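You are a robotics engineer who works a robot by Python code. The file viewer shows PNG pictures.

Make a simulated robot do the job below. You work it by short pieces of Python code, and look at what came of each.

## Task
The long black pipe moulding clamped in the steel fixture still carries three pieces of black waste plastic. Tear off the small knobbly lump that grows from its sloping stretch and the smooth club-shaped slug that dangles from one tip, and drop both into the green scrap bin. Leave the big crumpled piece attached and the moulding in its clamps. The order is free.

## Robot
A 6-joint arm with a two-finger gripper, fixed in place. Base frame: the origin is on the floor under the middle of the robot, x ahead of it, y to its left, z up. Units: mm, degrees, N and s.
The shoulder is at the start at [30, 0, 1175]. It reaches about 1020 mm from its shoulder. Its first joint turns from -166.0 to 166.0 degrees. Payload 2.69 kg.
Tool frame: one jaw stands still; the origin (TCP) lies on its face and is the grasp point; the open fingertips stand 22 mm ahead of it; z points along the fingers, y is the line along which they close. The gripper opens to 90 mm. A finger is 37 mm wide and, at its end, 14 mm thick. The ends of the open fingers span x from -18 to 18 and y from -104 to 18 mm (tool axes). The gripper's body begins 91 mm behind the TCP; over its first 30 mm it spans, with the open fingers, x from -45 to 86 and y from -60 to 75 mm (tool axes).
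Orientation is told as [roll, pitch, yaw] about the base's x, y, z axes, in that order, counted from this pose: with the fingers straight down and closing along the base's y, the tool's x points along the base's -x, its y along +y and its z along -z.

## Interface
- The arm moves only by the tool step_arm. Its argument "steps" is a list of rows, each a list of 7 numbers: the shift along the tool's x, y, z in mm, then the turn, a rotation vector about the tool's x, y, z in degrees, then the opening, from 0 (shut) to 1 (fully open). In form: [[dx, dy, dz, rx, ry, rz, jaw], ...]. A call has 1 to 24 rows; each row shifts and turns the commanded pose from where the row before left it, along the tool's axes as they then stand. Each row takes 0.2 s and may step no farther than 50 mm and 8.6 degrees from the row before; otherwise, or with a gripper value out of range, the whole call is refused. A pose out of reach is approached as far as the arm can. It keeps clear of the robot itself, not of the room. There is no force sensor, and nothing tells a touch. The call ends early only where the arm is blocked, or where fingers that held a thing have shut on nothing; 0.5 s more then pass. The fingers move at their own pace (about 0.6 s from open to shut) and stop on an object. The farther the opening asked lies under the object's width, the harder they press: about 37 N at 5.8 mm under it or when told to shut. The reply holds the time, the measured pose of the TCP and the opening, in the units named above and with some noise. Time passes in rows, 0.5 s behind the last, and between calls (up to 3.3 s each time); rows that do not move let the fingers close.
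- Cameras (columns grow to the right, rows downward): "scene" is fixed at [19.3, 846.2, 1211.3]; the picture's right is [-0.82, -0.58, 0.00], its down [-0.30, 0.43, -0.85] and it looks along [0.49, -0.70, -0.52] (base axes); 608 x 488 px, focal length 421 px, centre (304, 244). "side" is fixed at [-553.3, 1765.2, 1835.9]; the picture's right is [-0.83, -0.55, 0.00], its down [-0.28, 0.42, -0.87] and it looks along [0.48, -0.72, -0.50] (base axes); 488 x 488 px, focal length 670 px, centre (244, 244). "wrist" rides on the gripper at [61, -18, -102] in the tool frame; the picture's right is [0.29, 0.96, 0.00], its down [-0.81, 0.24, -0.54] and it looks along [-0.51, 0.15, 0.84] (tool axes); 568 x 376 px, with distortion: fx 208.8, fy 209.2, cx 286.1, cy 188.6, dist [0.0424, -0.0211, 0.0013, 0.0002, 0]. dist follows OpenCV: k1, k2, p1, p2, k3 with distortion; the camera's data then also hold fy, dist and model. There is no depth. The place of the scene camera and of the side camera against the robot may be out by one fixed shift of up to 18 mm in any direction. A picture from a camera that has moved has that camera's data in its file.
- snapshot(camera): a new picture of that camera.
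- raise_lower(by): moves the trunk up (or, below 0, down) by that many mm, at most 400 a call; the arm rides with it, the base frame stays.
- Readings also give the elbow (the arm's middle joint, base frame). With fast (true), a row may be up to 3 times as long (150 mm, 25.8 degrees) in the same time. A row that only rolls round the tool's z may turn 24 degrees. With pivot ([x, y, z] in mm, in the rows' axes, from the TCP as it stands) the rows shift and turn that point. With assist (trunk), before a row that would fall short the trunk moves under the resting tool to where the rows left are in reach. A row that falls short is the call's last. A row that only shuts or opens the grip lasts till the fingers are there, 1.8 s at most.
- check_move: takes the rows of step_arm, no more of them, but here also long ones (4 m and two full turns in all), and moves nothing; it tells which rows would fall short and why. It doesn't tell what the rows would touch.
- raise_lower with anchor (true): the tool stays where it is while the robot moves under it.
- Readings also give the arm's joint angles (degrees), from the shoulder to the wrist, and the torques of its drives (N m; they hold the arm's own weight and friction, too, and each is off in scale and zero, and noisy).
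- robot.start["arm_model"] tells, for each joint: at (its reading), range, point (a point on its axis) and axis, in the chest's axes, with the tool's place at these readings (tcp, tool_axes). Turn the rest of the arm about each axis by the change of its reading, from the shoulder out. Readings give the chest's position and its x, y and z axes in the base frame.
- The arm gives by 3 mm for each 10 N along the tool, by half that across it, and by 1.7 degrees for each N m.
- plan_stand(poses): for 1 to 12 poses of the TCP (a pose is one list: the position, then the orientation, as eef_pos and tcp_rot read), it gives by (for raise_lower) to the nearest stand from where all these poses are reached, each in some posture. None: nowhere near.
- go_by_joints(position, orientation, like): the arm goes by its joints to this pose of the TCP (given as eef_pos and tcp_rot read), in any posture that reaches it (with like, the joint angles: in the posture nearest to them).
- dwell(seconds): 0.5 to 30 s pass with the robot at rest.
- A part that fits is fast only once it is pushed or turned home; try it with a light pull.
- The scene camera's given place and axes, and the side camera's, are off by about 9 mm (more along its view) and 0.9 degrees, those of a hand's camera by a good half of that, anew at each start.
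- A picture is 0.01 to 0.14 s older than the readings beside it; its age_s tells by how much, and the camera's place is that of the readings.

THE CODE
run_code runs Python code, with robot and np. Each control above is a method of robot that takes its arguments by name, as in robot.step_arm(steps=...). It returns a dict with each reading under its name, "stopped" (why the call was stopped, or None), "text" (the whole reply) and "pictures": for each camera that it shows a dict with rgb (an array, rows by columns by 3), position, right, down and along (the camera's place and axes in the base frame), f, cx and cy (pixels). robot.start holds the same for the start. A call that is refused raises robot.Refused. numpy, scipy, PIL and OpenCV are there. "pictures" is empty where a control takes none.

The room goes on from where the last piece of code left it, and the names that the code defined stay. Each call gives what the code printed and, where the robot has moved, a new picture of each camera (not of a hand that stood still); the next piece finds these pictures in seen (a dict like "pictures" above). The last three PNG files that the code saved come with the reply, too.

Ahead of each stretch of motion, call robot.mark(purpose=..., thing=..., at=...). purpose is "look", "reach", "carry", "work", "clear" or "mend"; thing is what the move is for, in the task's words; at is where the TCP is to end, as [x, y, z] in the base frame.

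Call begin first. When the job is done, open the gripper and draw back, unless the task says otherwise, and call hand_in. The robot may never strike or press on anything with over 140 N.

Request:
begin()

```text
The code runs in /workdir/runs/start0.
time_s: 0.0
eef_pos: [533.4, 86.9, 807.5]
tcp_rot: [-0.1, 0.0, 0.0]
opening: 90.1
joint angles: [-9.8, 52.7, 0.0, 108.0, -0.1, 19.1, 9.8]
joint torques: [0.53, -24.38, -0.19, -6.12, -0.05, -0.08, 0.16]
elbow: [371.3, 58.9, 1387.0]
trunk travel left (down, up): [-243.0, 297.0]
chest position: [4.4, 1.4, 1173.9]
chest axes: [[1.0, 0.0002, -0.0035], [-0.0002, 1.0, -0.0005], [0.0035, 0.0005, 1.0]]
at 0 s; pictures: scene, wrist, side
```

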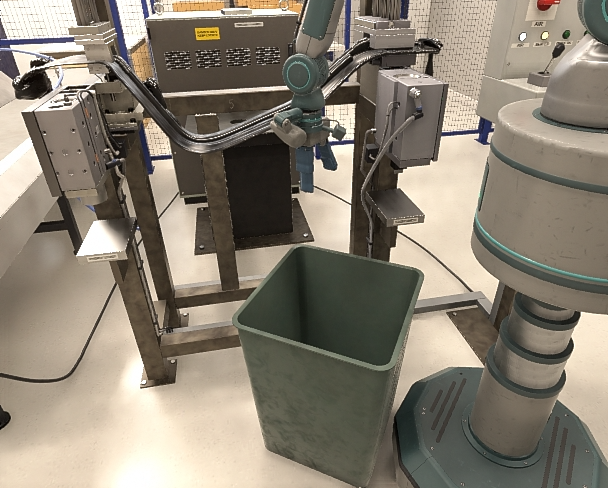

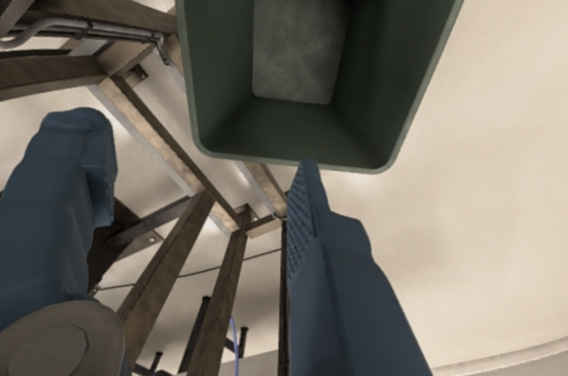

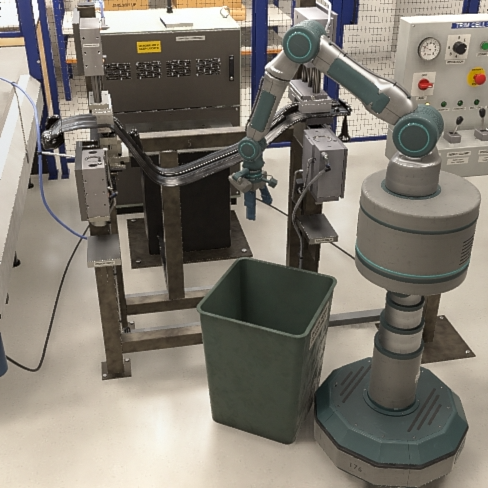

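```python
import cv2
from PIL import Image
S=robot.start
print(S.keys())
print(S['text'])
print(S['arm_model'])
for k,p in S['pictures'].items():
    print(k,{a:b for a,b in p.items() if a!='rgb'})
def crop(p,box,s,name,gamma=1.0):
    im=p['rgb'] if isinstance(p,dict) else p
    x0,y0,x1,y1=box
    c=np.asarray(im)[y0:y1,x0:x1].astype(np.uint8)
    c=cv2.resize(c,None,fx=s,fy=s,interpolation=cv2.INTER_CUBIC)
    if gamma!=1: c=(255*(c/255.)**gamma).astype(np.uint8)
    Image.fromarray(c).save(name)
crop(S['pictures']['scene'],(0,0,480,240),3,'a.png',0.7)
crop(S['pictures']['side'],(20,60,380,240),4,'b.png',0.7)
```

```text
dict_keys(['stopped', 'text', 'time_s', 'eef_pos', 'tcp_rot', 'opening', 'joint angles', 'joint torques', 'elbow', 'trunk travel left (down, up)', 'chest position', 'chest axes', 'pictures', 'arm_model'])
time_s: 0.0
eef_pos: [533.4, 86.9, 807.5]
tcp_rot: [-0.1, 0.0, 0.0]
opening: 90.1
joint angles: [-9.8, 52.7, 0.0, 108.0, -0.1, 19.1, 9.8]
joint torques: [0.53, -24.38, -0.19, -6.12, -0.05, -0.08, 0.16]
elbow: [371.3, 58.9, 1387.0]
trunk travel left (down, up): [-243.0, 297.0]
chest position: [4.4, 1.4, 1173.9]
chest axes: [[1.0, 0.0002, -0.0035], [-0.0002, 1.0, -0.0005], [0.0035, 0.0005, 1.0]]
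{'at': [-9.79, 52.74, 0.0, 108.02, -0.08, 19.1, 9.85], 'range': [[-164.0, 164.0], [-84.0, 118.0], [0.0, 0.0], [2.0, 147.0], [-164.0, 164.0], [-115.0, 115.0], [-172.0, 172.0]], 'point': [[26.5, -0.5, -172.4], [25.9, -0.6, 0.8], [121.1, 15.8, 74.8], [366.9, 58.3, 216.1], [442.9, 71.4, 116.3], [526.5, 85.8, -123.8], [526.9, 85.8, -193.8]], 'axis': [[0.0035, 0.0005, -1.0], [-0.1701, 0.9854, -0.0001], [0.0, 0.0, 0.0], [-0.1701, 0.9854, -0.0001], [0.3281, 0.0565, -0.943], [-0.1713, 0.9852, -0.0005], [0.006, 0.0005, -1.0]], 'slides': [False, False, False, False, False, False, False], 'tcp': [527.9, 85.9, -361.8], 'tool_axes': [[-1.0, -0.0003, -0.006], [-0.0003, 1.0, 0.0005], [0.006, 0.0005, -1.0]]}
scene {'position': array([  19.3,  846.2, 1211.3]), 'right': array([-0.8157, -0.5785,  0.    ]), 'down': array([-0.302 ,  0.4259, -0.8529]), 'along': array([ 0.4934, -0.6957, -0.5221]), 'f': 421.3, 'cx': 304.0, 'cy': 244.0, 'age_s': 0.034}
wrist {'position': array([471.9,  67.8, 910.6]), 'right': array([-0.2875,  0.9578,  0.    ]), 'down': array([0.809 , 0.2429, 0.5352]), 'along': array([ 0.5126,  0.1539, -0.8447]), 'f': 208.8, 'cx': 286.1, 'cy': 188.6, 'fy': 209.2, 'dist': array([ 0.0424, -0.0211,  0.0013,  0.0002,  0.    ]), 'model': 'radial', 'age_s': 0.026}
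side {'position': array([-553.3, 1765.2, 1835.9]), 'right': array([-0.8324, -0.5542,  0.    ]), 'down': array([-0.2768,  0.4157, -0.8664]), 'along': array([ 0.4801, -0.7211, -0.4994]), 'f': 670.4, 'cx': 244.0, 'cy': 244.0, 'age_s': 0.024}
at 0 s; pictures: a.png, b.png
```

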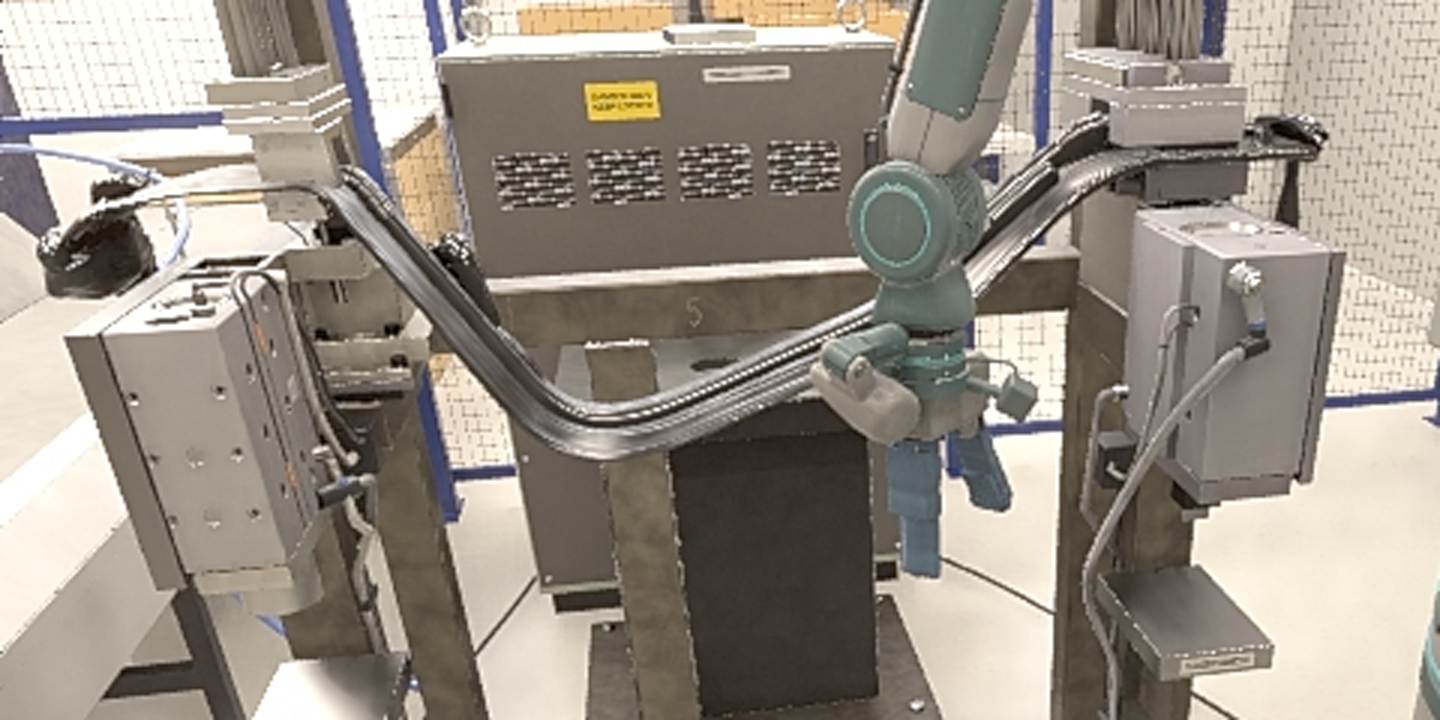

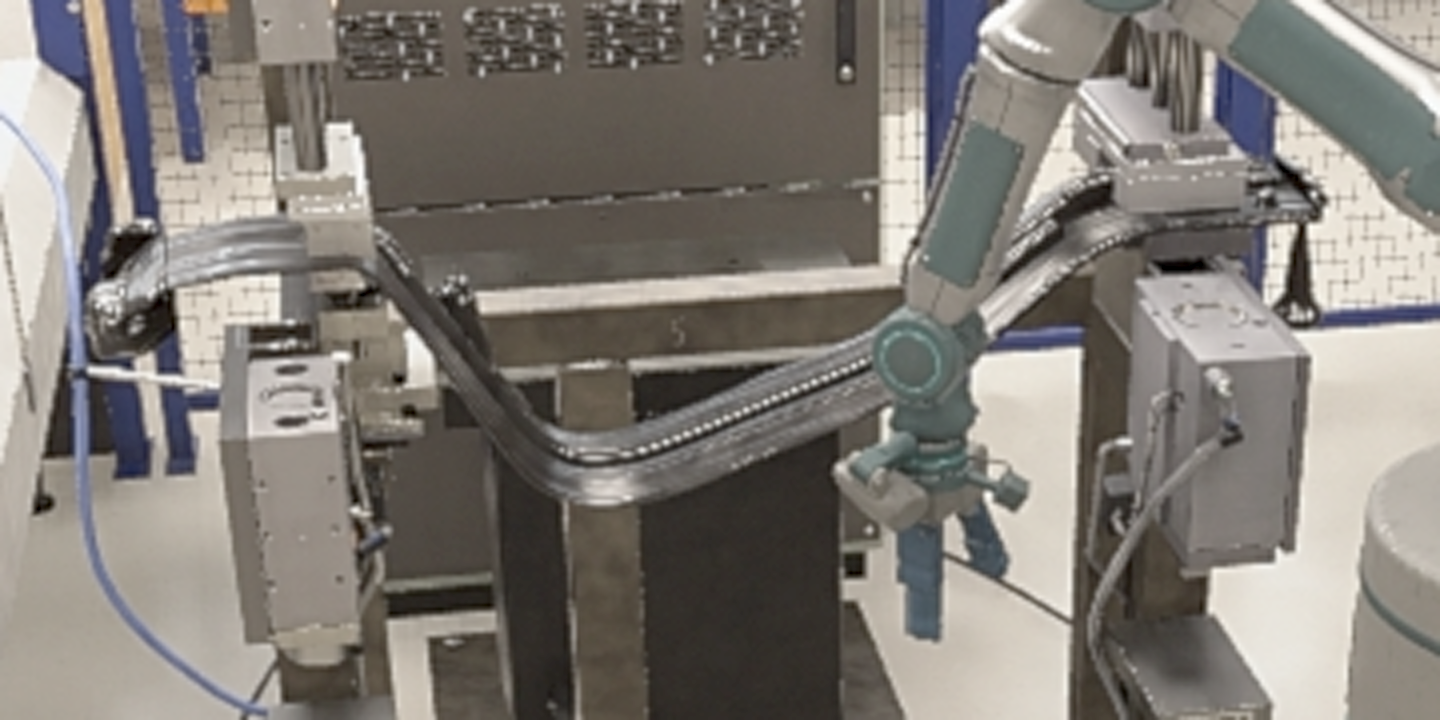

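```python
def avg(cam,n=6):
    ims=[]
    for i in range(n):
        r=robot.snapshot(camera=cam); p=r['pictures'][cam]; ims.append(p['rgb'].astype(float))
    p=dict(p); p['rgb']=np.mean(ims,0).round().astype(np.uint8); return p
SC=avg('scene');SD=avg('side')
def grid(p,box,s,name=None,gamma=0.7,step=10):
    x0,y0,x1,y1=box
    c=np.asarray(p['rgb'])[y0:y1,x0:x1].astype(np.uint8)
    c=cv2.resize(c,None,fx=s,fy=s,interpolation=cv2.INTER_CUBIC)
    c=(255*(c/255.)**gamma).astype(np.uint8).copy()
    for x in range((x0//step+1)*step,x1,step):
        X=int((x-x0+.5)*s); cv2.line(c,(X,0),(X,8),(255,0,0),1); cv2.putText(c,str(x),(X-12,20),0,.4,(255,0,0),1)
    for y in range((y0//step+1)*step,y1,step):
        Y=int((y-y0+.5)*s); cv2.line(c,(0,Y),(8,Y),(255,0,0),1); cv2.putText(c,str(y),(10,Y+4),0,.4,(255,0,0),1)
    if name: Image.fromarray(c).save(name)
    return c
a=grid(SC,(110,50,190,130),9); b=grid(SD,(100,100,180,180),9)
Image.fromarray(np.hstack([a,b])).save('a.png')
a=grid(SC,(385,20,465,100),9); b=grid(SD,(290,80,370,160),9)
Image.fromarray(np.hstack([a,b])).save('b.png')
```

```text
at 0 s; pictures: a.png, b.png
```

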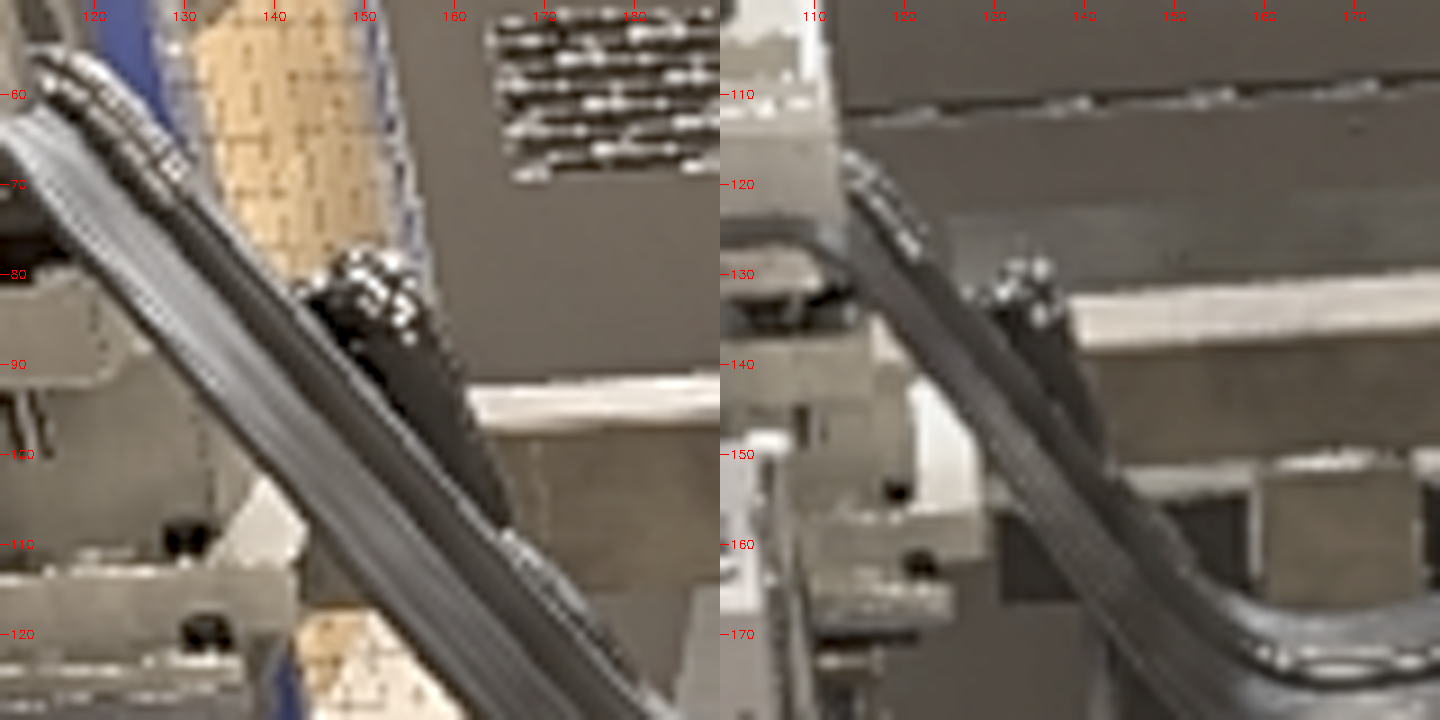

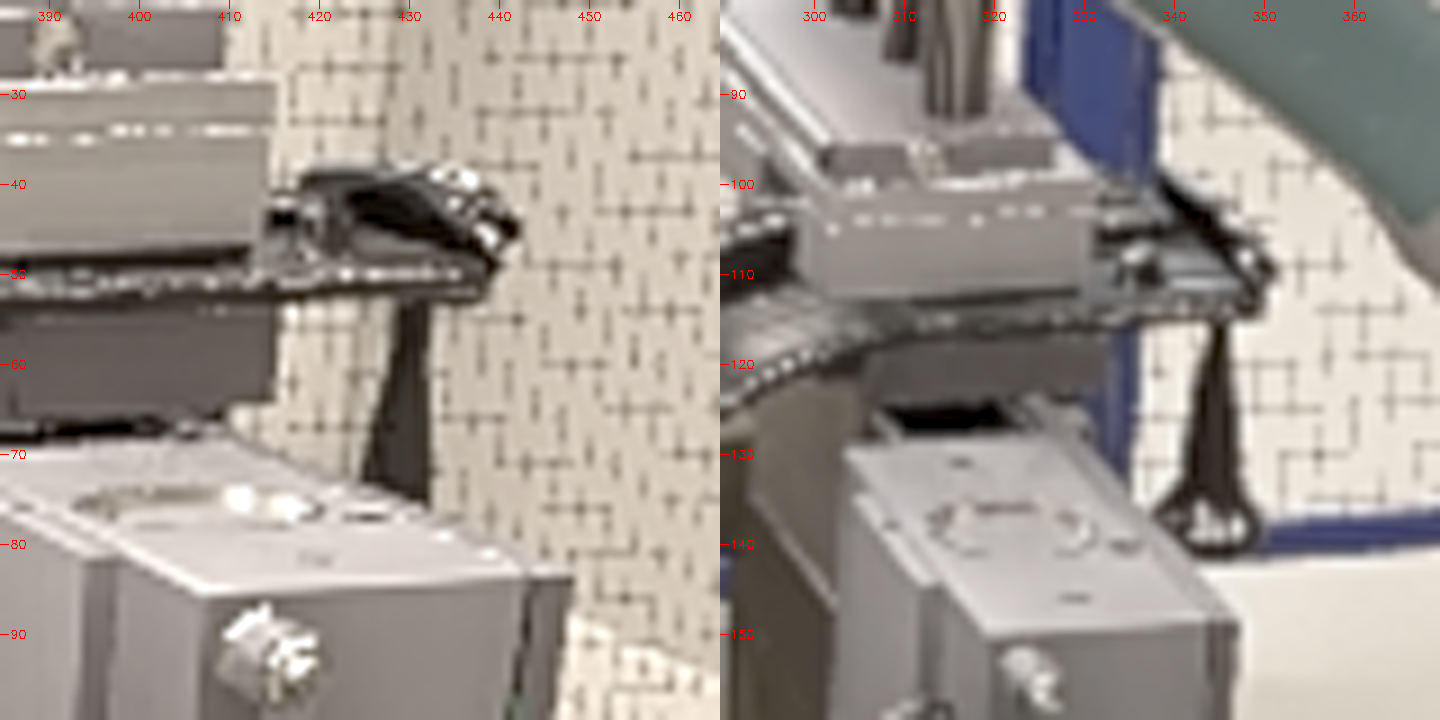

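```python
from scipy.spatial.transform import Rotation as Rot
np.set_printoptions(precision=1,suppress=True)
def ray(p,u,v):
    if 'dist' in p:
        K=np.array([[p['f'],0,p['cx']],[0,p['fy'],p['cy']],[0,0,1]])
        x,y=cv2.undistortPoints(np.array([[[u,v]]],float),K,np.array(p['dist']))[0,0]
    else: x=(u-p['cx'])/p['f']; y=(v-p['cy'])/p['f']
    d=x*np.array(p['right'])+y*np.array(p['down'])+np.array(p['along'])
    return np.array(p['position'],float),d/np.linalg.norm(d)
def proj(p,X):
    X=np.atleast_2d(np.array(X,float))-p['position']
    c=np.stack([X@p['right'],X@p['down'],X@p['along']],1)
    K=np.array([[p['f'],0,p['cx']],[0,p.get('fy',p['f']),p['cy']],[0,0,1]])
    return cv2.projectPoints(c,np.zeros(3),np.zeros(3),K,np.array(p.get('dist',np.zeros(5)),float))[0][:,0].squeeze()
def tri(*obs):
    A=np.zeros((3,3));b=np.zeros(3);R=[]
    for p,u,v in obs:
        o,d=ray(p,u,v);M=np.eye(3)-np.outer(d,d);A+=M;b+=M@o;R.append((o,M))
    X=np.linalg.solve(A,b)
    return X,np.array([np.linalg.norm(M@(X-o)) for o,M in R])
def onz(p,u,v,z):
    o,d=ray(p,u,v);return o+d*(z-o[2])/d[2]
pts={'lump':((151,82),(133.5,132)),'slugneck':((430.5,53),(345,115.5)),'tipR':((442,45),(351,109.5)),
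'boxR fr':((448,83.5),(347,148.5)),'boxR fl':((407,86),(319,150)),'clampR tr':((415,28.5),(331,99)),
'bin FL':((233,320),(197,305)),'bin FR':((390,368),(304,339)),'bin BR':((424,270),(337,278)),'bin BL':((297,244),(240,257)),
'fixed tip':((307,191),(251,219)),'mov tip':((331,169),(268,203)),'five':((231,103),(189,142))}
for k,(a,b) in pts.items(): print(k,*tri((SC,*a),(SD,*b)))
tcp=np.array(S['eef_pos'])
for X in [tcp+[0,7,-22],tcp+[0,-97,-22]]:
    print(proj(SC,X),proj(SD,X))
a=grid(SC,(260,90,360,210),7); b=grid(SD,(210,120,310,240),7)
Image.fromarray(np.hstack([a,b])).save('a.png')
grid(SC,(0,0,608,488),2.5,'b.png',step=20);grid(SD,(0,0,488,488),3,'c.png',step=20);
```

```text
lump [ 991.8  143.3 1006.8] [6.4 6.4]
slugneck [ 420.7 -308.3 1058.6] [17.5 17.5]
tipR [ 403.6 -325.4 1077.7] [13.9 13.9]
boxR fr [ 305.6 -107.1 1027.6] [12.5 12.5]
boxR fl [ 369.   -35.8 1029.3] [10.5 10.5]
clampR tr [ 459.3 -273.5 1117.6] [14.3 14.3]
bin FL [579.9 340.5 556.6] [1.8 1.8]
bin FR [253.  186.4 462.5] [6.6 6.6]
bin BR [ 312.6 -158.9  504.6] [11.8 11.8]
bin BL [627.4  20.9 575.2] [7.5 7.5]
fixed tip [407.  288.  905.2] [1.6 1.6]
mov tip [433.9 157.4 897.4] [5.9 5.9]
five [897.2 -41.7 931.4] [6.3 6.3]
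[310.7 196.6] [250.5 218.5]
[333.9 182.4] [266.9 206.9]
at 0 s; pictures: a.png, b.png, c.png
```

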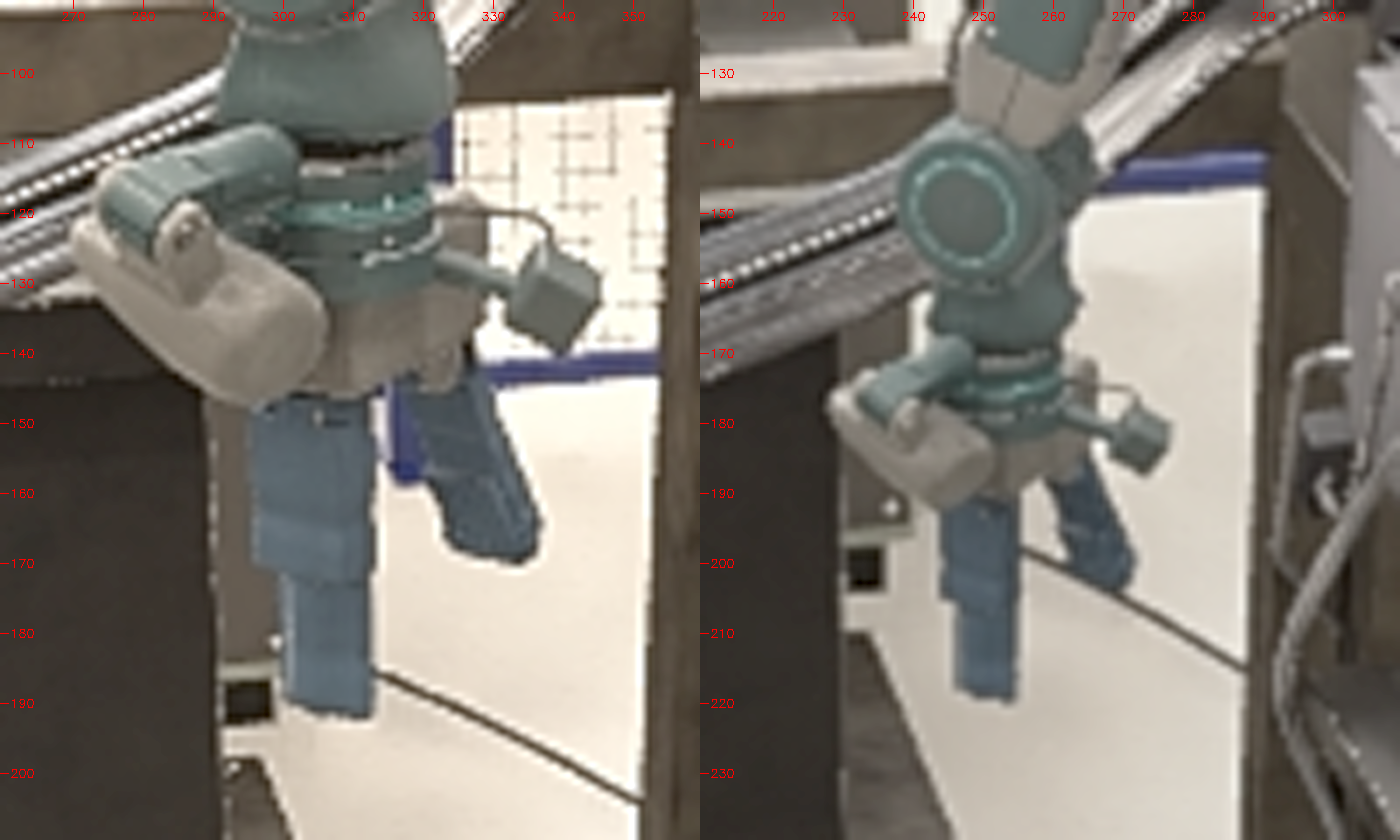

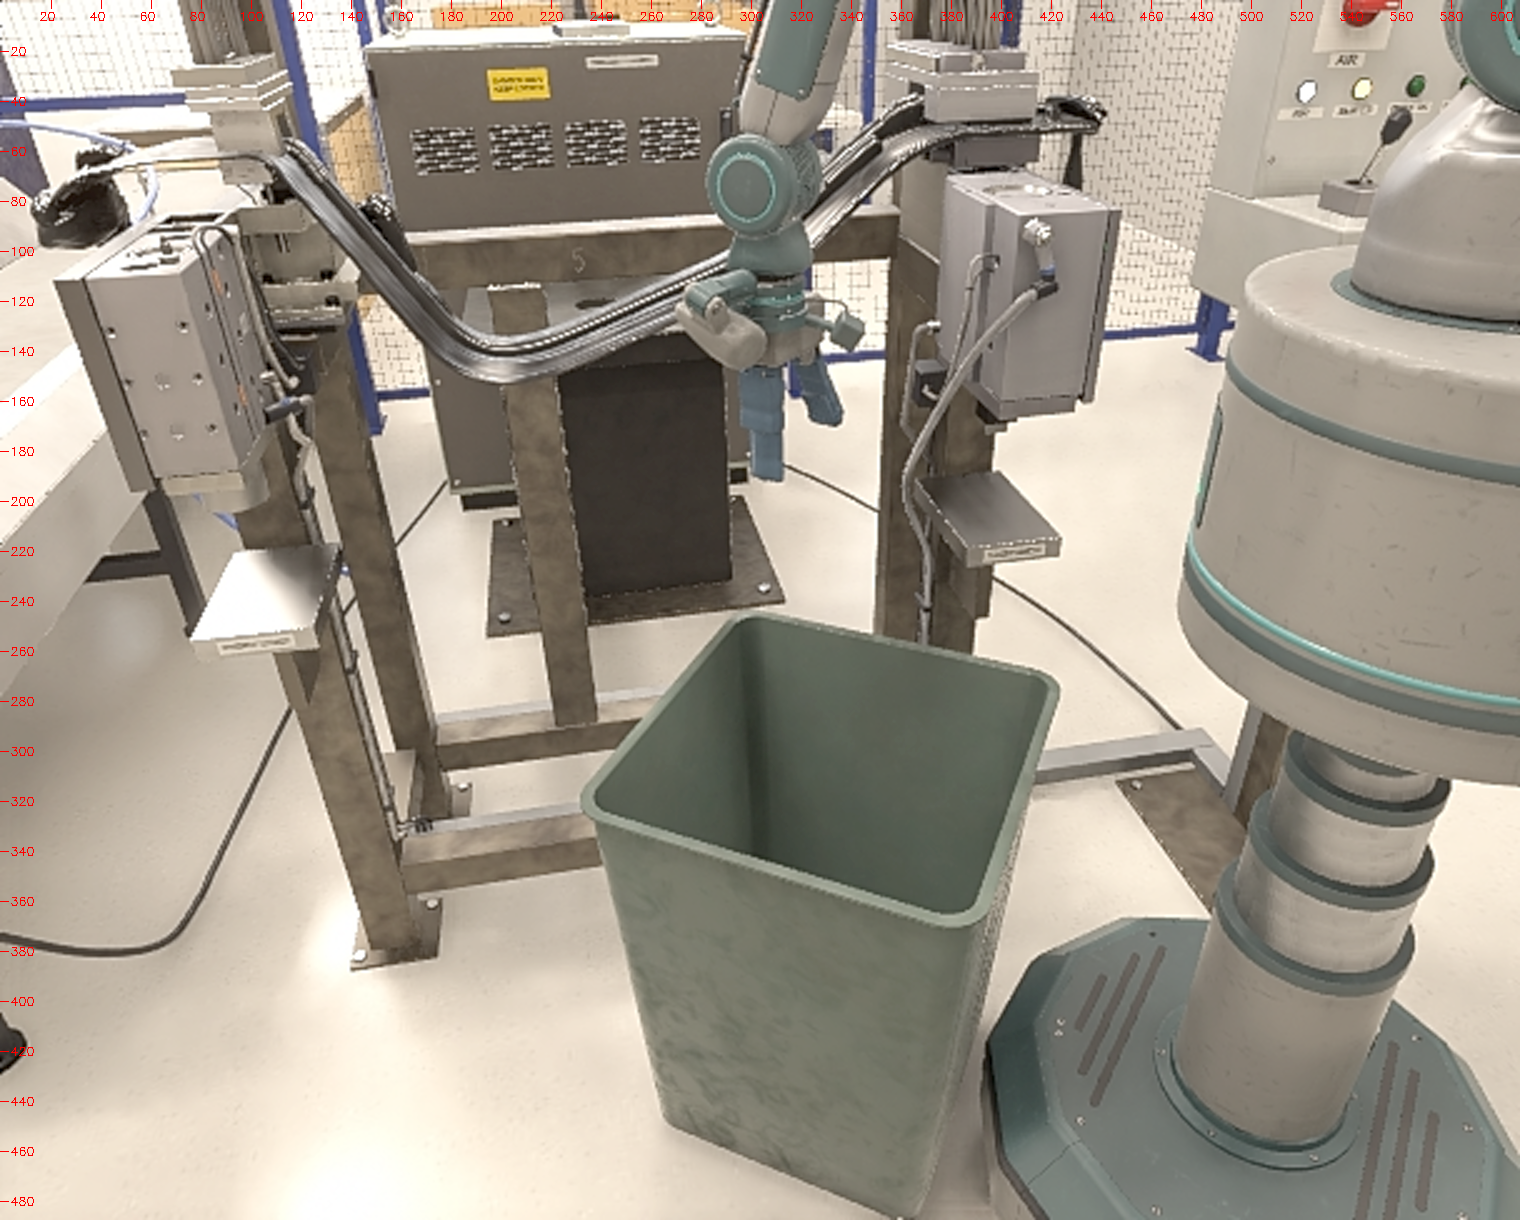

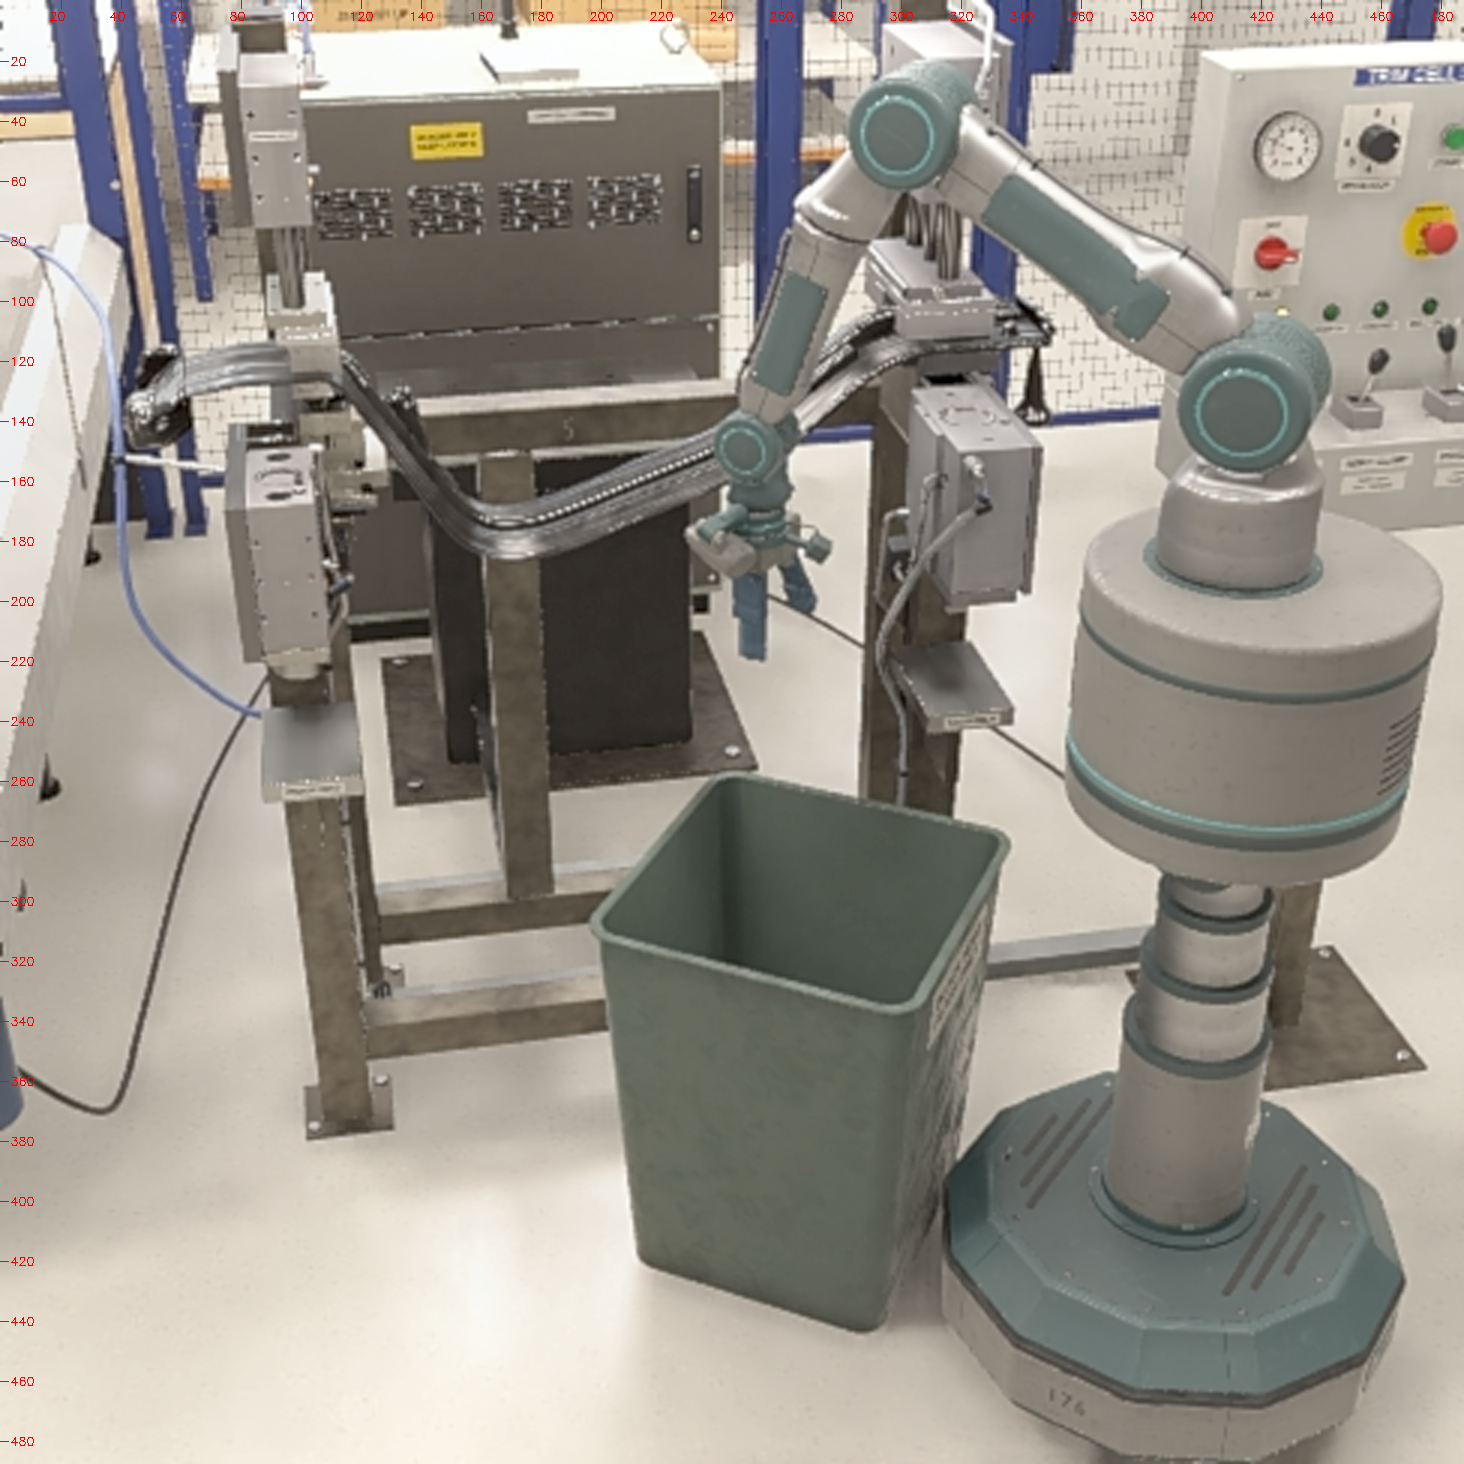

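```python
W0=avg('wrist')
grid(W0,(0,0,568,376),2.7,'a.png',step=20)
a=grid(SC,(125,290,205,400),8); b=grid(SD,(85,285,165,395),8)
Image.fromarray(np.hstack([a,b])).save('b.png')
a=grid(SC,(345,0,465,240),5); b=grid(SD,(270,70,360,250),20/3)
Image.fromarray(np.hstack([a,b])).save('c.png')
```

```text
at 0 s; pictures: a.png, b.png, c.png
```

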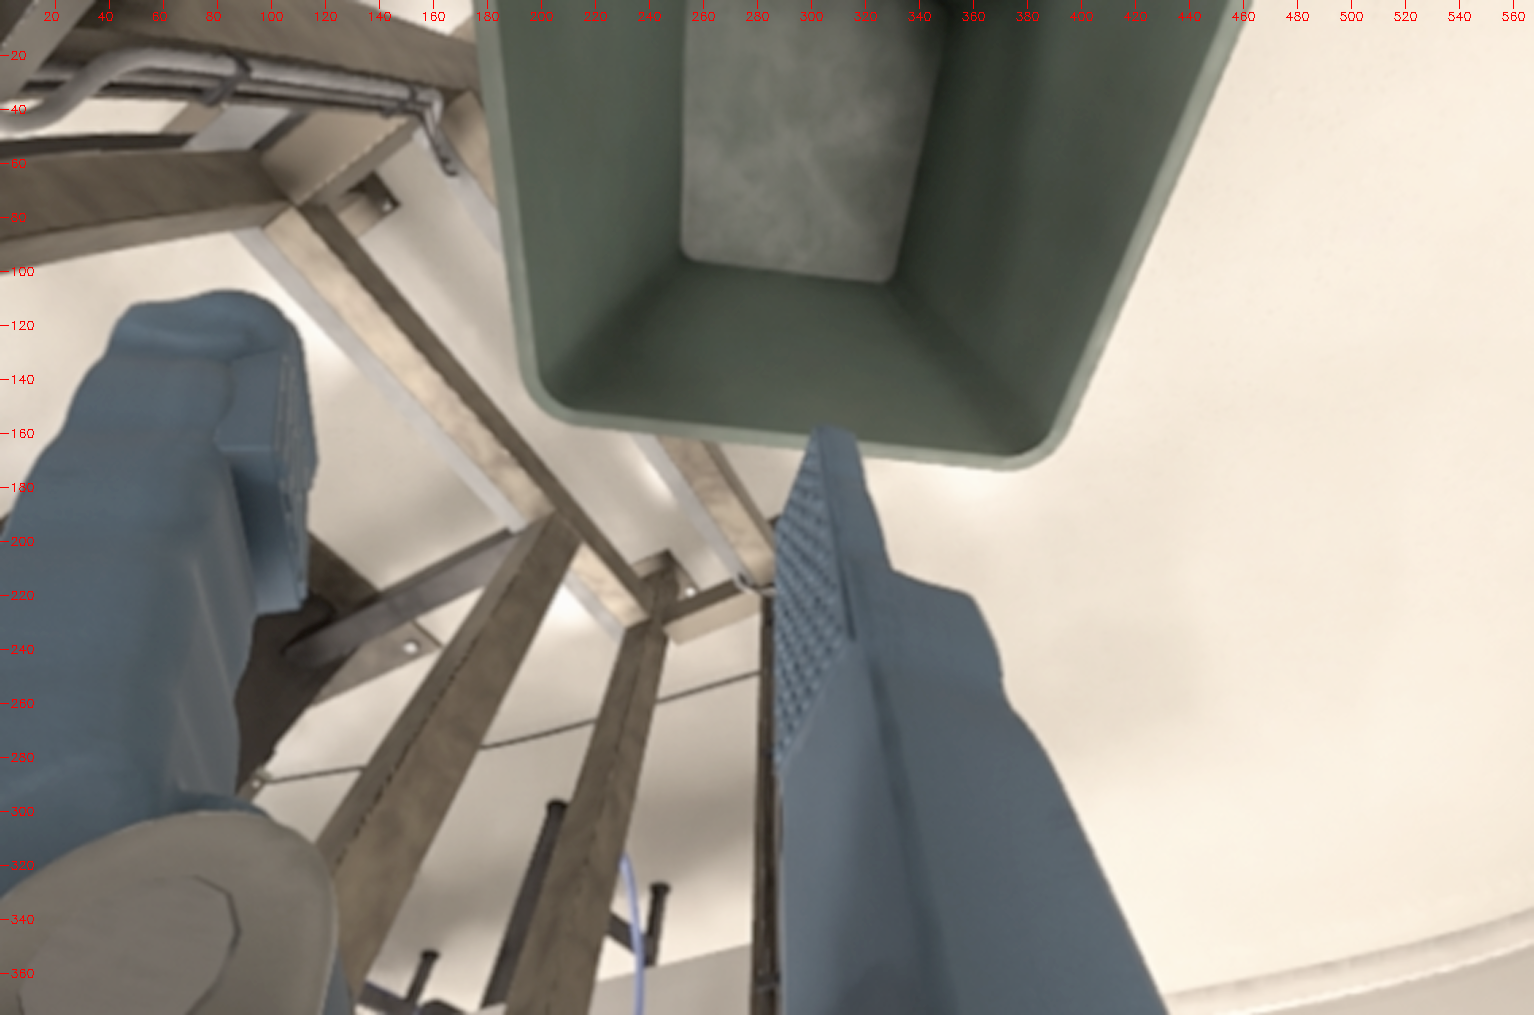

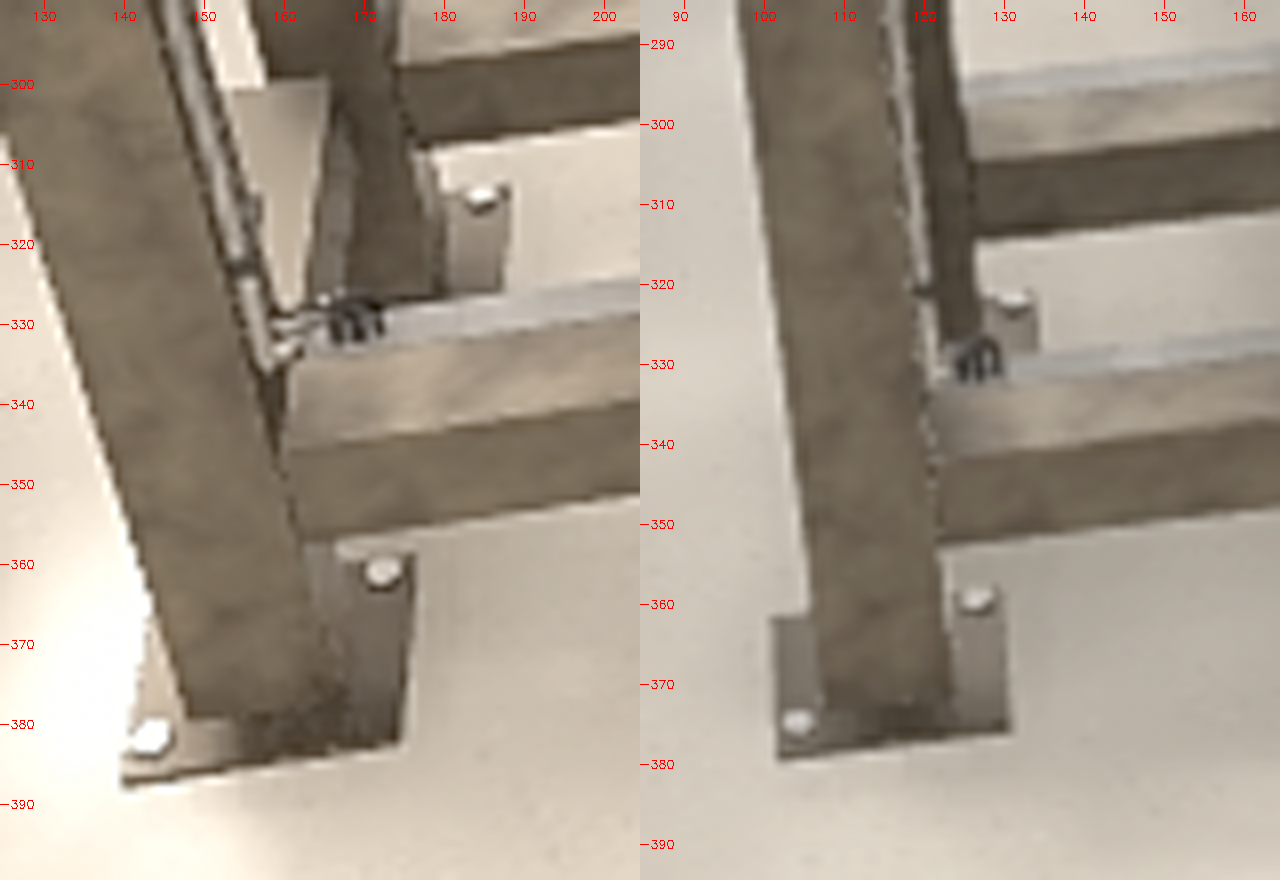

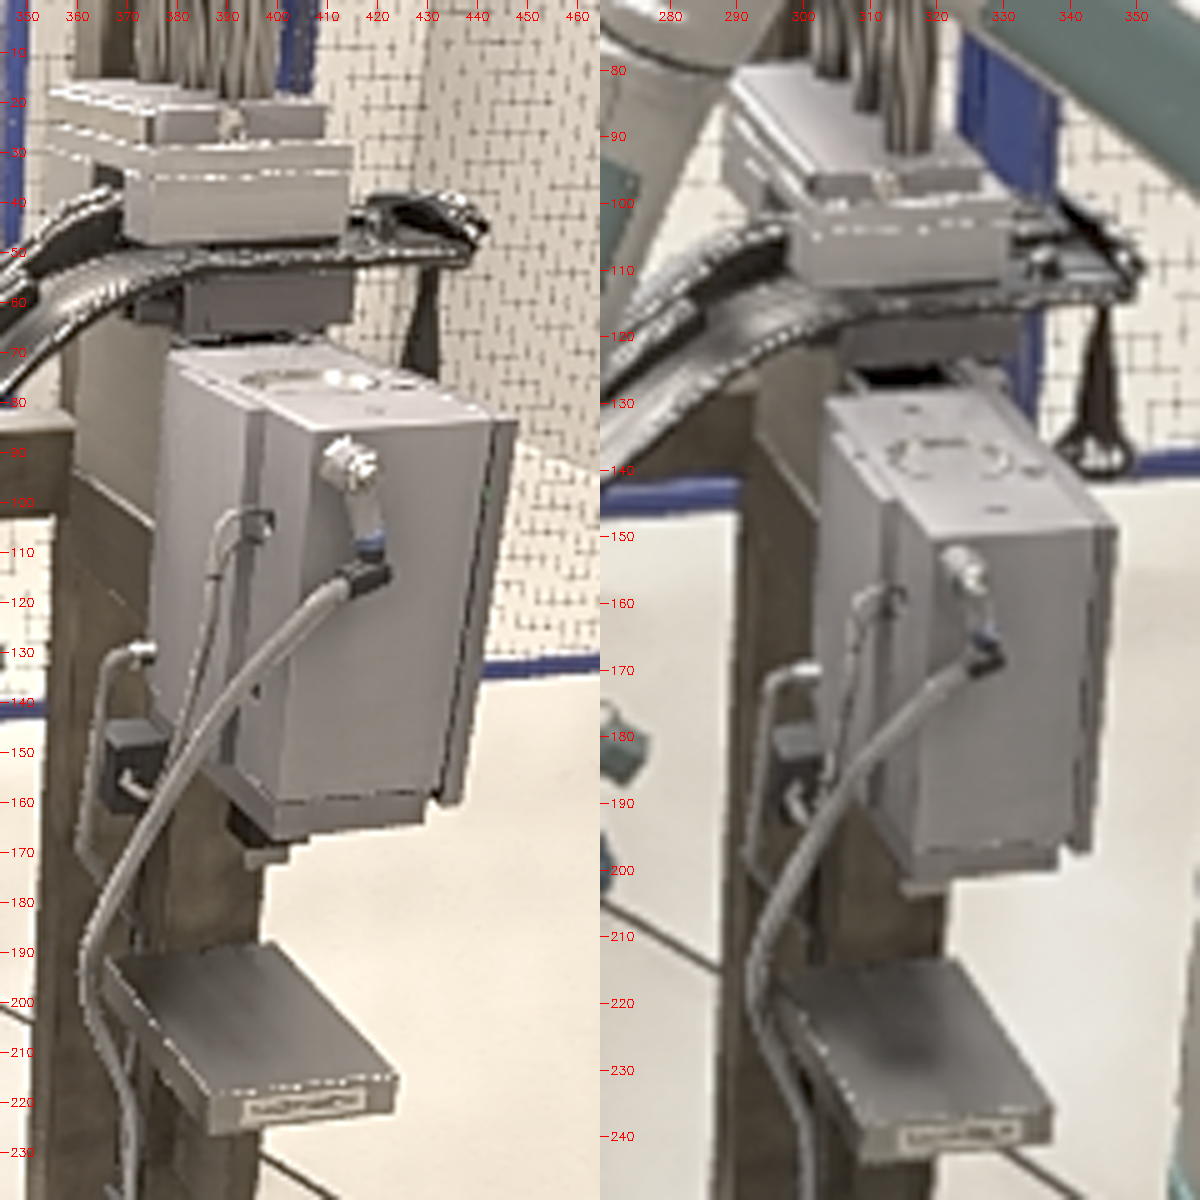

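```python
from scipy.optimize import least_squares
# name: scene, side, wrist, z prior
P={
'b1':((143.5,381.5),(104.3,374.7),None,14),
'b2':((172.3,360.7),(126.3,359.4),None,14),
'b3':((184.6,314),(131.2,322.2),(255,218.5),14),
'b4':((201.2,246.2),(138,261),(152,239),18),
'b5':((305,234.5),(244,249.7),None,18),
'c1':((139.7,388),(101.7,379.5),None,0),
'c2':((174.7,382.5),(131,376),None,0),
'clip':((169,329),(126.7,329),(275,214),None),
'lump':((151,82),(133.5,132),None,None),
'lumptop':((150.5,77.3),(133.5,128),None,None),
'tipR':((442.3,45),(351.3,109.5),None,None),
'tipRf':((438.5,52.5),(349.5,114),None,None),
'boxR fr':((448,83.5),(347.2,148.5),None,None),'boxR fl':((407,86),(319,150),None,None),
'boxR bl':((378.5,69.8),(303.4,129.5),None,None),'boxR br':((410,67.7),(327,127.7),None,None),
'boxR lowr':((436.5,160),(343,197),None,None),'boxR lowl':((399,167.5),(316.5,202),None,None),
'clampR tr':((415,28.5),(331.3,99),None,None),'clampR bl':((370.5,48.7),(299,112.7),None,None),
'shelf fr':((424.3,214.7),(337.7,235.3),None,None),'shelf fl':((386.5,218.5),(309.3,237.8),None,None),'shelf br':((398.5,188),(322.7,213.2),None,None),
'five':((231,103),(189,142),None,None),
'binFL':((233,319.5),(196.5,306),(388,169),None),'binBL':((295,245),(238.5,257.5),(199,152),None),
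'binFR':((390,369),(304,337.5),None,None),'binBR':((422,270),(335,277.5),None,None),
'yellow':((206.7,33),(148.7,46.7),None,None),'lamp':((565.5,33),(459.3,102.5),None,None),
'shelfL fl':((75.5,255),(86.7,261.7),None,None),'shelfL fr':((125,251),(120,259.5),None,None),'shelfL br':((135,217),(118.7,233.5),None,None),
'post l':((221,289),(168.7,298.7),(205,188.5),None),'post r':((238,288),(184,297),(215,199.5),None),
'bigtop':((38,60),(52,116),None,None),
}
del P['lamp']
def adj(p,c):
    q=dict(p);R=Rot.from_rotvec(np.radians(c[3:6])).as_matrix()
    q['position']=np.array(p['position'])+c[:3]
    for k in('right','down','along'):q[k]=R@np.array(p[k])
    return q
names=list(P)
X0=np.array([tri((SC,*P[k][0]),(SD,*P[k][1]))[0] for k in names])
ax=np.array([-.17,.985,0])
def res(x):
    cs=[adj(SC,x[0:6]),adj(SD,x[6:12]),adj(W0,x[12:18])]
    sh=x[18:21]; off=x[21:24]
    X=x[24:].reshape(-1,3);r=[]
    r+=list((x[0:3]-sh)/7)+list(x[3:6]/.6)+list((x[6:9]-sh)/7)+list(x[9:12]/.6)+list(x[12:15]/3)+list(x[15:18]/.35)+list(sh/9)
    for k,Y in zip(names,X):
        for i in range(3):
            if P[k][i] is not None: r+=list((proj(cs[i],Y)-P[k][i])/((1.2 if i==2 else .5)*(3 if 'bin' in k else 1)))
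        if P[k][3] is not None: r.append((Y[2]-P[k][3])/5)
    z=lambda k:X[names.index(k),2]
    for g in (['binFL','binBL','binFR','binBR'],['boxR fr','boxR fl','boxR bl','boxR br'],['shelf fr','shelf fl','shelf br'],['shelfL fl','shelfL fr','shelfL br']):
        r+=[(z(k)-z(g[0]))/2 for k in g[1:]]
    T=tcp+[0,13,-22]
    r+=list((proj(cs[0],T)-(306.5,191.5))/1)+list((proj(cs[1],T)-(250.5,219.3))/1)
    Wp=np.array([531.3,87.1,1052])+ax*off[0]
    r+=list((proj(cs[0],Wp)-(298.3,74.5))/1)+list((proj(cs[1],Wp)-(247.3,150))/1)
    r+=list((proj(cs[1],np.array([371.3,58.9,1389])+ax*off[1])-(298.5,44))/1)
    r+=list((proj(cs[1],np.array([30.3,.8,1174.8])+ax*off[2])-(413.3,137.3))/1)
    r+=list((off-[45,60,70])/20)
    return np.array(r)
sol=least_squares(res,np.r_[np.zeros(21),45,60,70,X0.ravel()],loss='soft_l1',x_scale='jac')
x=sol.x;print(np.round(x[:24],2).tolist(),sol.cost)
camSC,camSD=x[:6].copy(),x[6:12].copy()
SCa,SDa=adj(SC,camSC),adj(SD,camSD)
PX=dict(zip(names,x[24:].reshape(-1,3)))
for k in names:print(k,PX[k],proj(SCa,PX[k])-P[k][0],proj(SDa,PX[k])-P[k][1])
```

```text
[4.13, 1.25, -9.9, 0.85, -0.78, -1.23, -8.37, 8.54, -0.71, -0.13, -0.05, 0.15, 0.16, 0.44, -1.19, 0.06, 0.19, 0.1, -1.23, 3.49, -3.59, 50.03, 63.27, 70.7] 60.092960608404596
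b1 [1081.7  340.7   14. ] [-0. -0.] [0. 0.]
b2 [1072.6  218.5   13.5] [-0.2 -0.1] [0.2 0.1]
b3 [1229.7   14.8   17. ] [-0.2  0.1] [0. 0.]
b4 [1568.  -411.8   16.3] [0.1 0.3] [ 0.  -0.7]
b5 [1167.2 -809.7   18. ] [0.  0.1] [-0.  -0.1]
c1 [1079.2  361.1    2.9] [ 0.2 -0.2] [-0.2  0.3]
c2 [996.3 276.2   0.8] [-0.  -0.2] [0.1 0.2]
clip [1072.1  199.   158.6] [ 0.  -0.3] [0.  0.4]
lump [1050.7   82.5  981.2] [ 0. -0.] [-0.  0.]
lumptop [1056.3   76.3  992.4] [ 0.2 -0.2] [-0.3  0.3]
tipR [ 413.5 -379.5 1055.1] [-0.3 -0.2] [0.4 0.2]
tipRf [ 422.4 -384.9 1035.4] [-0.2 -0.1] [0.2 0.1]
boxR fr [ 313.2 -145.  1006.3] [ 0.2 -0.2] [-0.3  0. ]
boxR fl [ 384.1  -82.9 1005.3] [ 0.  -0.2] [-0.1  0.2]
boxR bl [ 519.6 -221.  1007.4] [-0.2  0.2] [ 0.2 -0.1]
boxR br [ 459.  -283.3 1007.7] [-0.1  0.3] [ 0.1 -0.2]
boxR lowr [ 314.3 -148.7  826.7] [-0. -0.] [0. 0.]
boxR lowl [386.2 -91.7 811.5] [0.  0.1] [-0.1 -0.1]
clampR tr [ 476.1 -335.1 1095.5] [0.1 0. ] [-0.1 -0.1]
clampR bl [ 560.8 -253.9 1051.9] [0.2 0.1] [-0.4 -0.1]
shelf fr [ 328.4 -161.6  665.5] [-0.  0.] [ 0.1 -0. ]
shelf fl [404.8 -88.6 665.4] [0.1 0. ] [-0.1 -0. ]
shelf br [ 456.1 -286.4  665.5] [0.1 0.1] [-0.1 -0.2]
five [ 973.2 -137.7  889. ] [-0.  0.] [ 0. -0.]
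binFL [601.4 321.  523.4] [-0.2 -0.1] [0.4 2. ]
binBL [672.3 -38.  522.8] [ 0.1 -0.7] [ 0.8 -0.8]
binFR [224.9 257.7 523.3] [0.2 0.3] [-0.3 -0.7]
binBR [ 299.1 -111.8  523.5] [-0.7  0.2] [ 1.  -0.2]
yellow [1812.4 -884.2  992.5] [-0.1  0.1] [ 0.1 -0.1]
shelfL fl [953.3 463.8 661.4] [0.1 0.4] [-0.2 -0.7]
shelfL fr [870.3 387.7 660.5] [-0.3  0.2] [ 0.4 -0.8]
shelfL br [995.7 262.9 661.9] [0.2 0. ] [-0.3  0.1]
post l [1123.  -126.2  104.8] [ 2.4 -0.2] [-0.4  0.3]
post r [985.4 -74.9 198.8] [-0.7  0.2] [ 0.3 -0.3]
bigtop [1280.9  248.2 1043.8] [ 0.1 -0.1] [-0.1  0.2]
at 0 s; pictures: none, as the robot has not moved
```

```python
for k in('post l','post r'):del P[k]
names=list(P)
sol=least_squares(res,np.r_[x[:24],np.array([PX[k] for k in names]).ravel()],loss='soft_l1',x_scale='jac')
x=sol.x;print(np.round(x[:24],2).tolist(),sol.cost)
camSC,camSD=x[:6].copy(),x[6:12].copy()
SCa,SDa=adj(SC,camSC),adj(SD,camSD)
PX=dict(zip(names,x[24:].reshape(-1,3)))
C=np.linalg.inv(sol.jac.T@sol.jac);sd=np.sqrt(np.diag(C))[24:].reshape(-1,3)
th=np.radians(44);U=np.array([np.cos(th),np.sin(th),0]);V=np.array([np.sin(th),-np.cos(th),0])
for k,s in zip(names,sd):print(k,PX[k],s,'uv',np.array([PX[k]@U,PX[k]@V]))
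grid(SC,(0,10,200,170),7,'a.png');grid(SD,(30,80,190,200),9,'b.png');
```

```text
[3.62, 0.96, -9.77, 0.86, -0.78, -1.2, -8.91, 8.42, -0.55, -0.13, -0.05, 0.17, 0.35, 0.5, -1.09, 0.05, 0.19, 0.08, -1.54, 3.32, -3.49, 49.89, 63.24, 70.57] 38.40819940428369
b1 [1081.4  341.2   14. ] [8.1 6.2 4.4] uv [1014.9  505.8]
b2 [1072.4  218.9   13.6] [7.9 6.5 4.6] uv [923.5 587.5]
b3 [1229.5   15.3   17.1] [9.3 8.1 5.8] uv [895.1 843.1]
b4 [1568.1 -411.3   16.2] [11.7 10.7  5.2] uv [ 842.3 1385.2]
b5 [1167.4 -809.2   18. ] [10.5 13.   5. ] uv [ 277.7 1393. ]
c1 [1078.9  361.5    2.9] [8.5 6.3 5.3] uv [1027.2  489.5]
c2 [996.1 276.6   0.8] [7.7 6.2 4.6] uv [908.6 493. ]
clip [1072.5  199.   158.1] [8.2 6.1 7.4] uv [909.7 601.8]
lump [1050.7   82.8  981.2] [8.9 9.  3.8] uv [813.3 670.3]
lumptop [1056.3   76.6  992.4] [9.9 9.6 4. ] uv [813.  678.6]
tipR [ 413.6 -379.6 1055. ] [ 6.6 14.4  4.6] uv [ 33.8 560.4]
tipRf [ 422.5 -385.  1035.4] [ 6.6 13.8  4.7] uv [ 36.5 570.5]
boxR fr [ 313.1 -145.  1006.4] [ 5.  10.7  3.9] uv [124.6 321.8]
boxR fl [ 384.   -82.7 1005.4] [ 5.5 11.1  3.9] uv [218.8 326.2]
boxR bl [ 519.6 -220.9 1007.4] [ 6.7 12.1  4.1] uv [220.4 519.8]
boxR br [ 459.  -283.2 1007.7] [ 6.4 12.5  4.2] uv [133.5 522.6]
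boxR lowr [ 314.2 -148.4  826.8] [ 6.2 14.7  6.6] uv [122.9 325.1]
boxR lowl [386.  -91.3 811.7] [ 8.2 17.8  8.3] uv [214.3 333.8]
clampR tr [ 476.2 -335.1 1095.5] [ 6.5 12.7  4.1] uv [109.8 571.9]
clampR bl [ 560.9 -253.8 1051.8] [ 7.3 13.   4.1] uv [227.2 572.2]
shelf fr [ 328.4 -161.5  665.5] [ 6.8 15.7  8.8] uv [124.1 344.3]
shelf fl [404.8 -88.5 665.5] [ 7.7 15.2  9. ] uv [229.7 344.8]
shelf br [ 456.1 -286.2  665.5] [ 8.4 17.4  8.9] uv [129.3 522.7]
five [ 973.2 -137.4  889. ] [11.5 13.1  5.5] uv [604.6 774.9]
binFL [601.4 320.9 523.2] [6.2 6.  6.7] uv [655.6 187. ]
binBL [672.4 -38.1 522.6] [ 8.  10.5  6.9] uv [457.2 494.5]
binFR [224.8 257.5 523.1] [4.7 7.9 6.9] uv [340.6 -29. ]
binBR [ 299.2 -112.1  523.3] [ 5.9 12.1  7. ] uv [137.4 288.4]
yellow [1812.5 -883.4  992.4] [22.8 24.5  8.7] uv [ 690.2 1894.5]
shelfL fl [953.2 464.  661.3] [7.8 6.  4.4] uv [1008.   328.4]
shelfL fr [870.2 387.8 660.4] [7.5 6.2 4.7] uv [895.4 325.5]
shelfL br [995.7 263.1 661.8] [8.  6.9 4.6] uv [899.  502.4]
bigtop [1280.8  248.6 1043.8] [8.8 8.2 4.1] uv [1094.   710.9]
at 0 s; pictures: a.png, b.png
```

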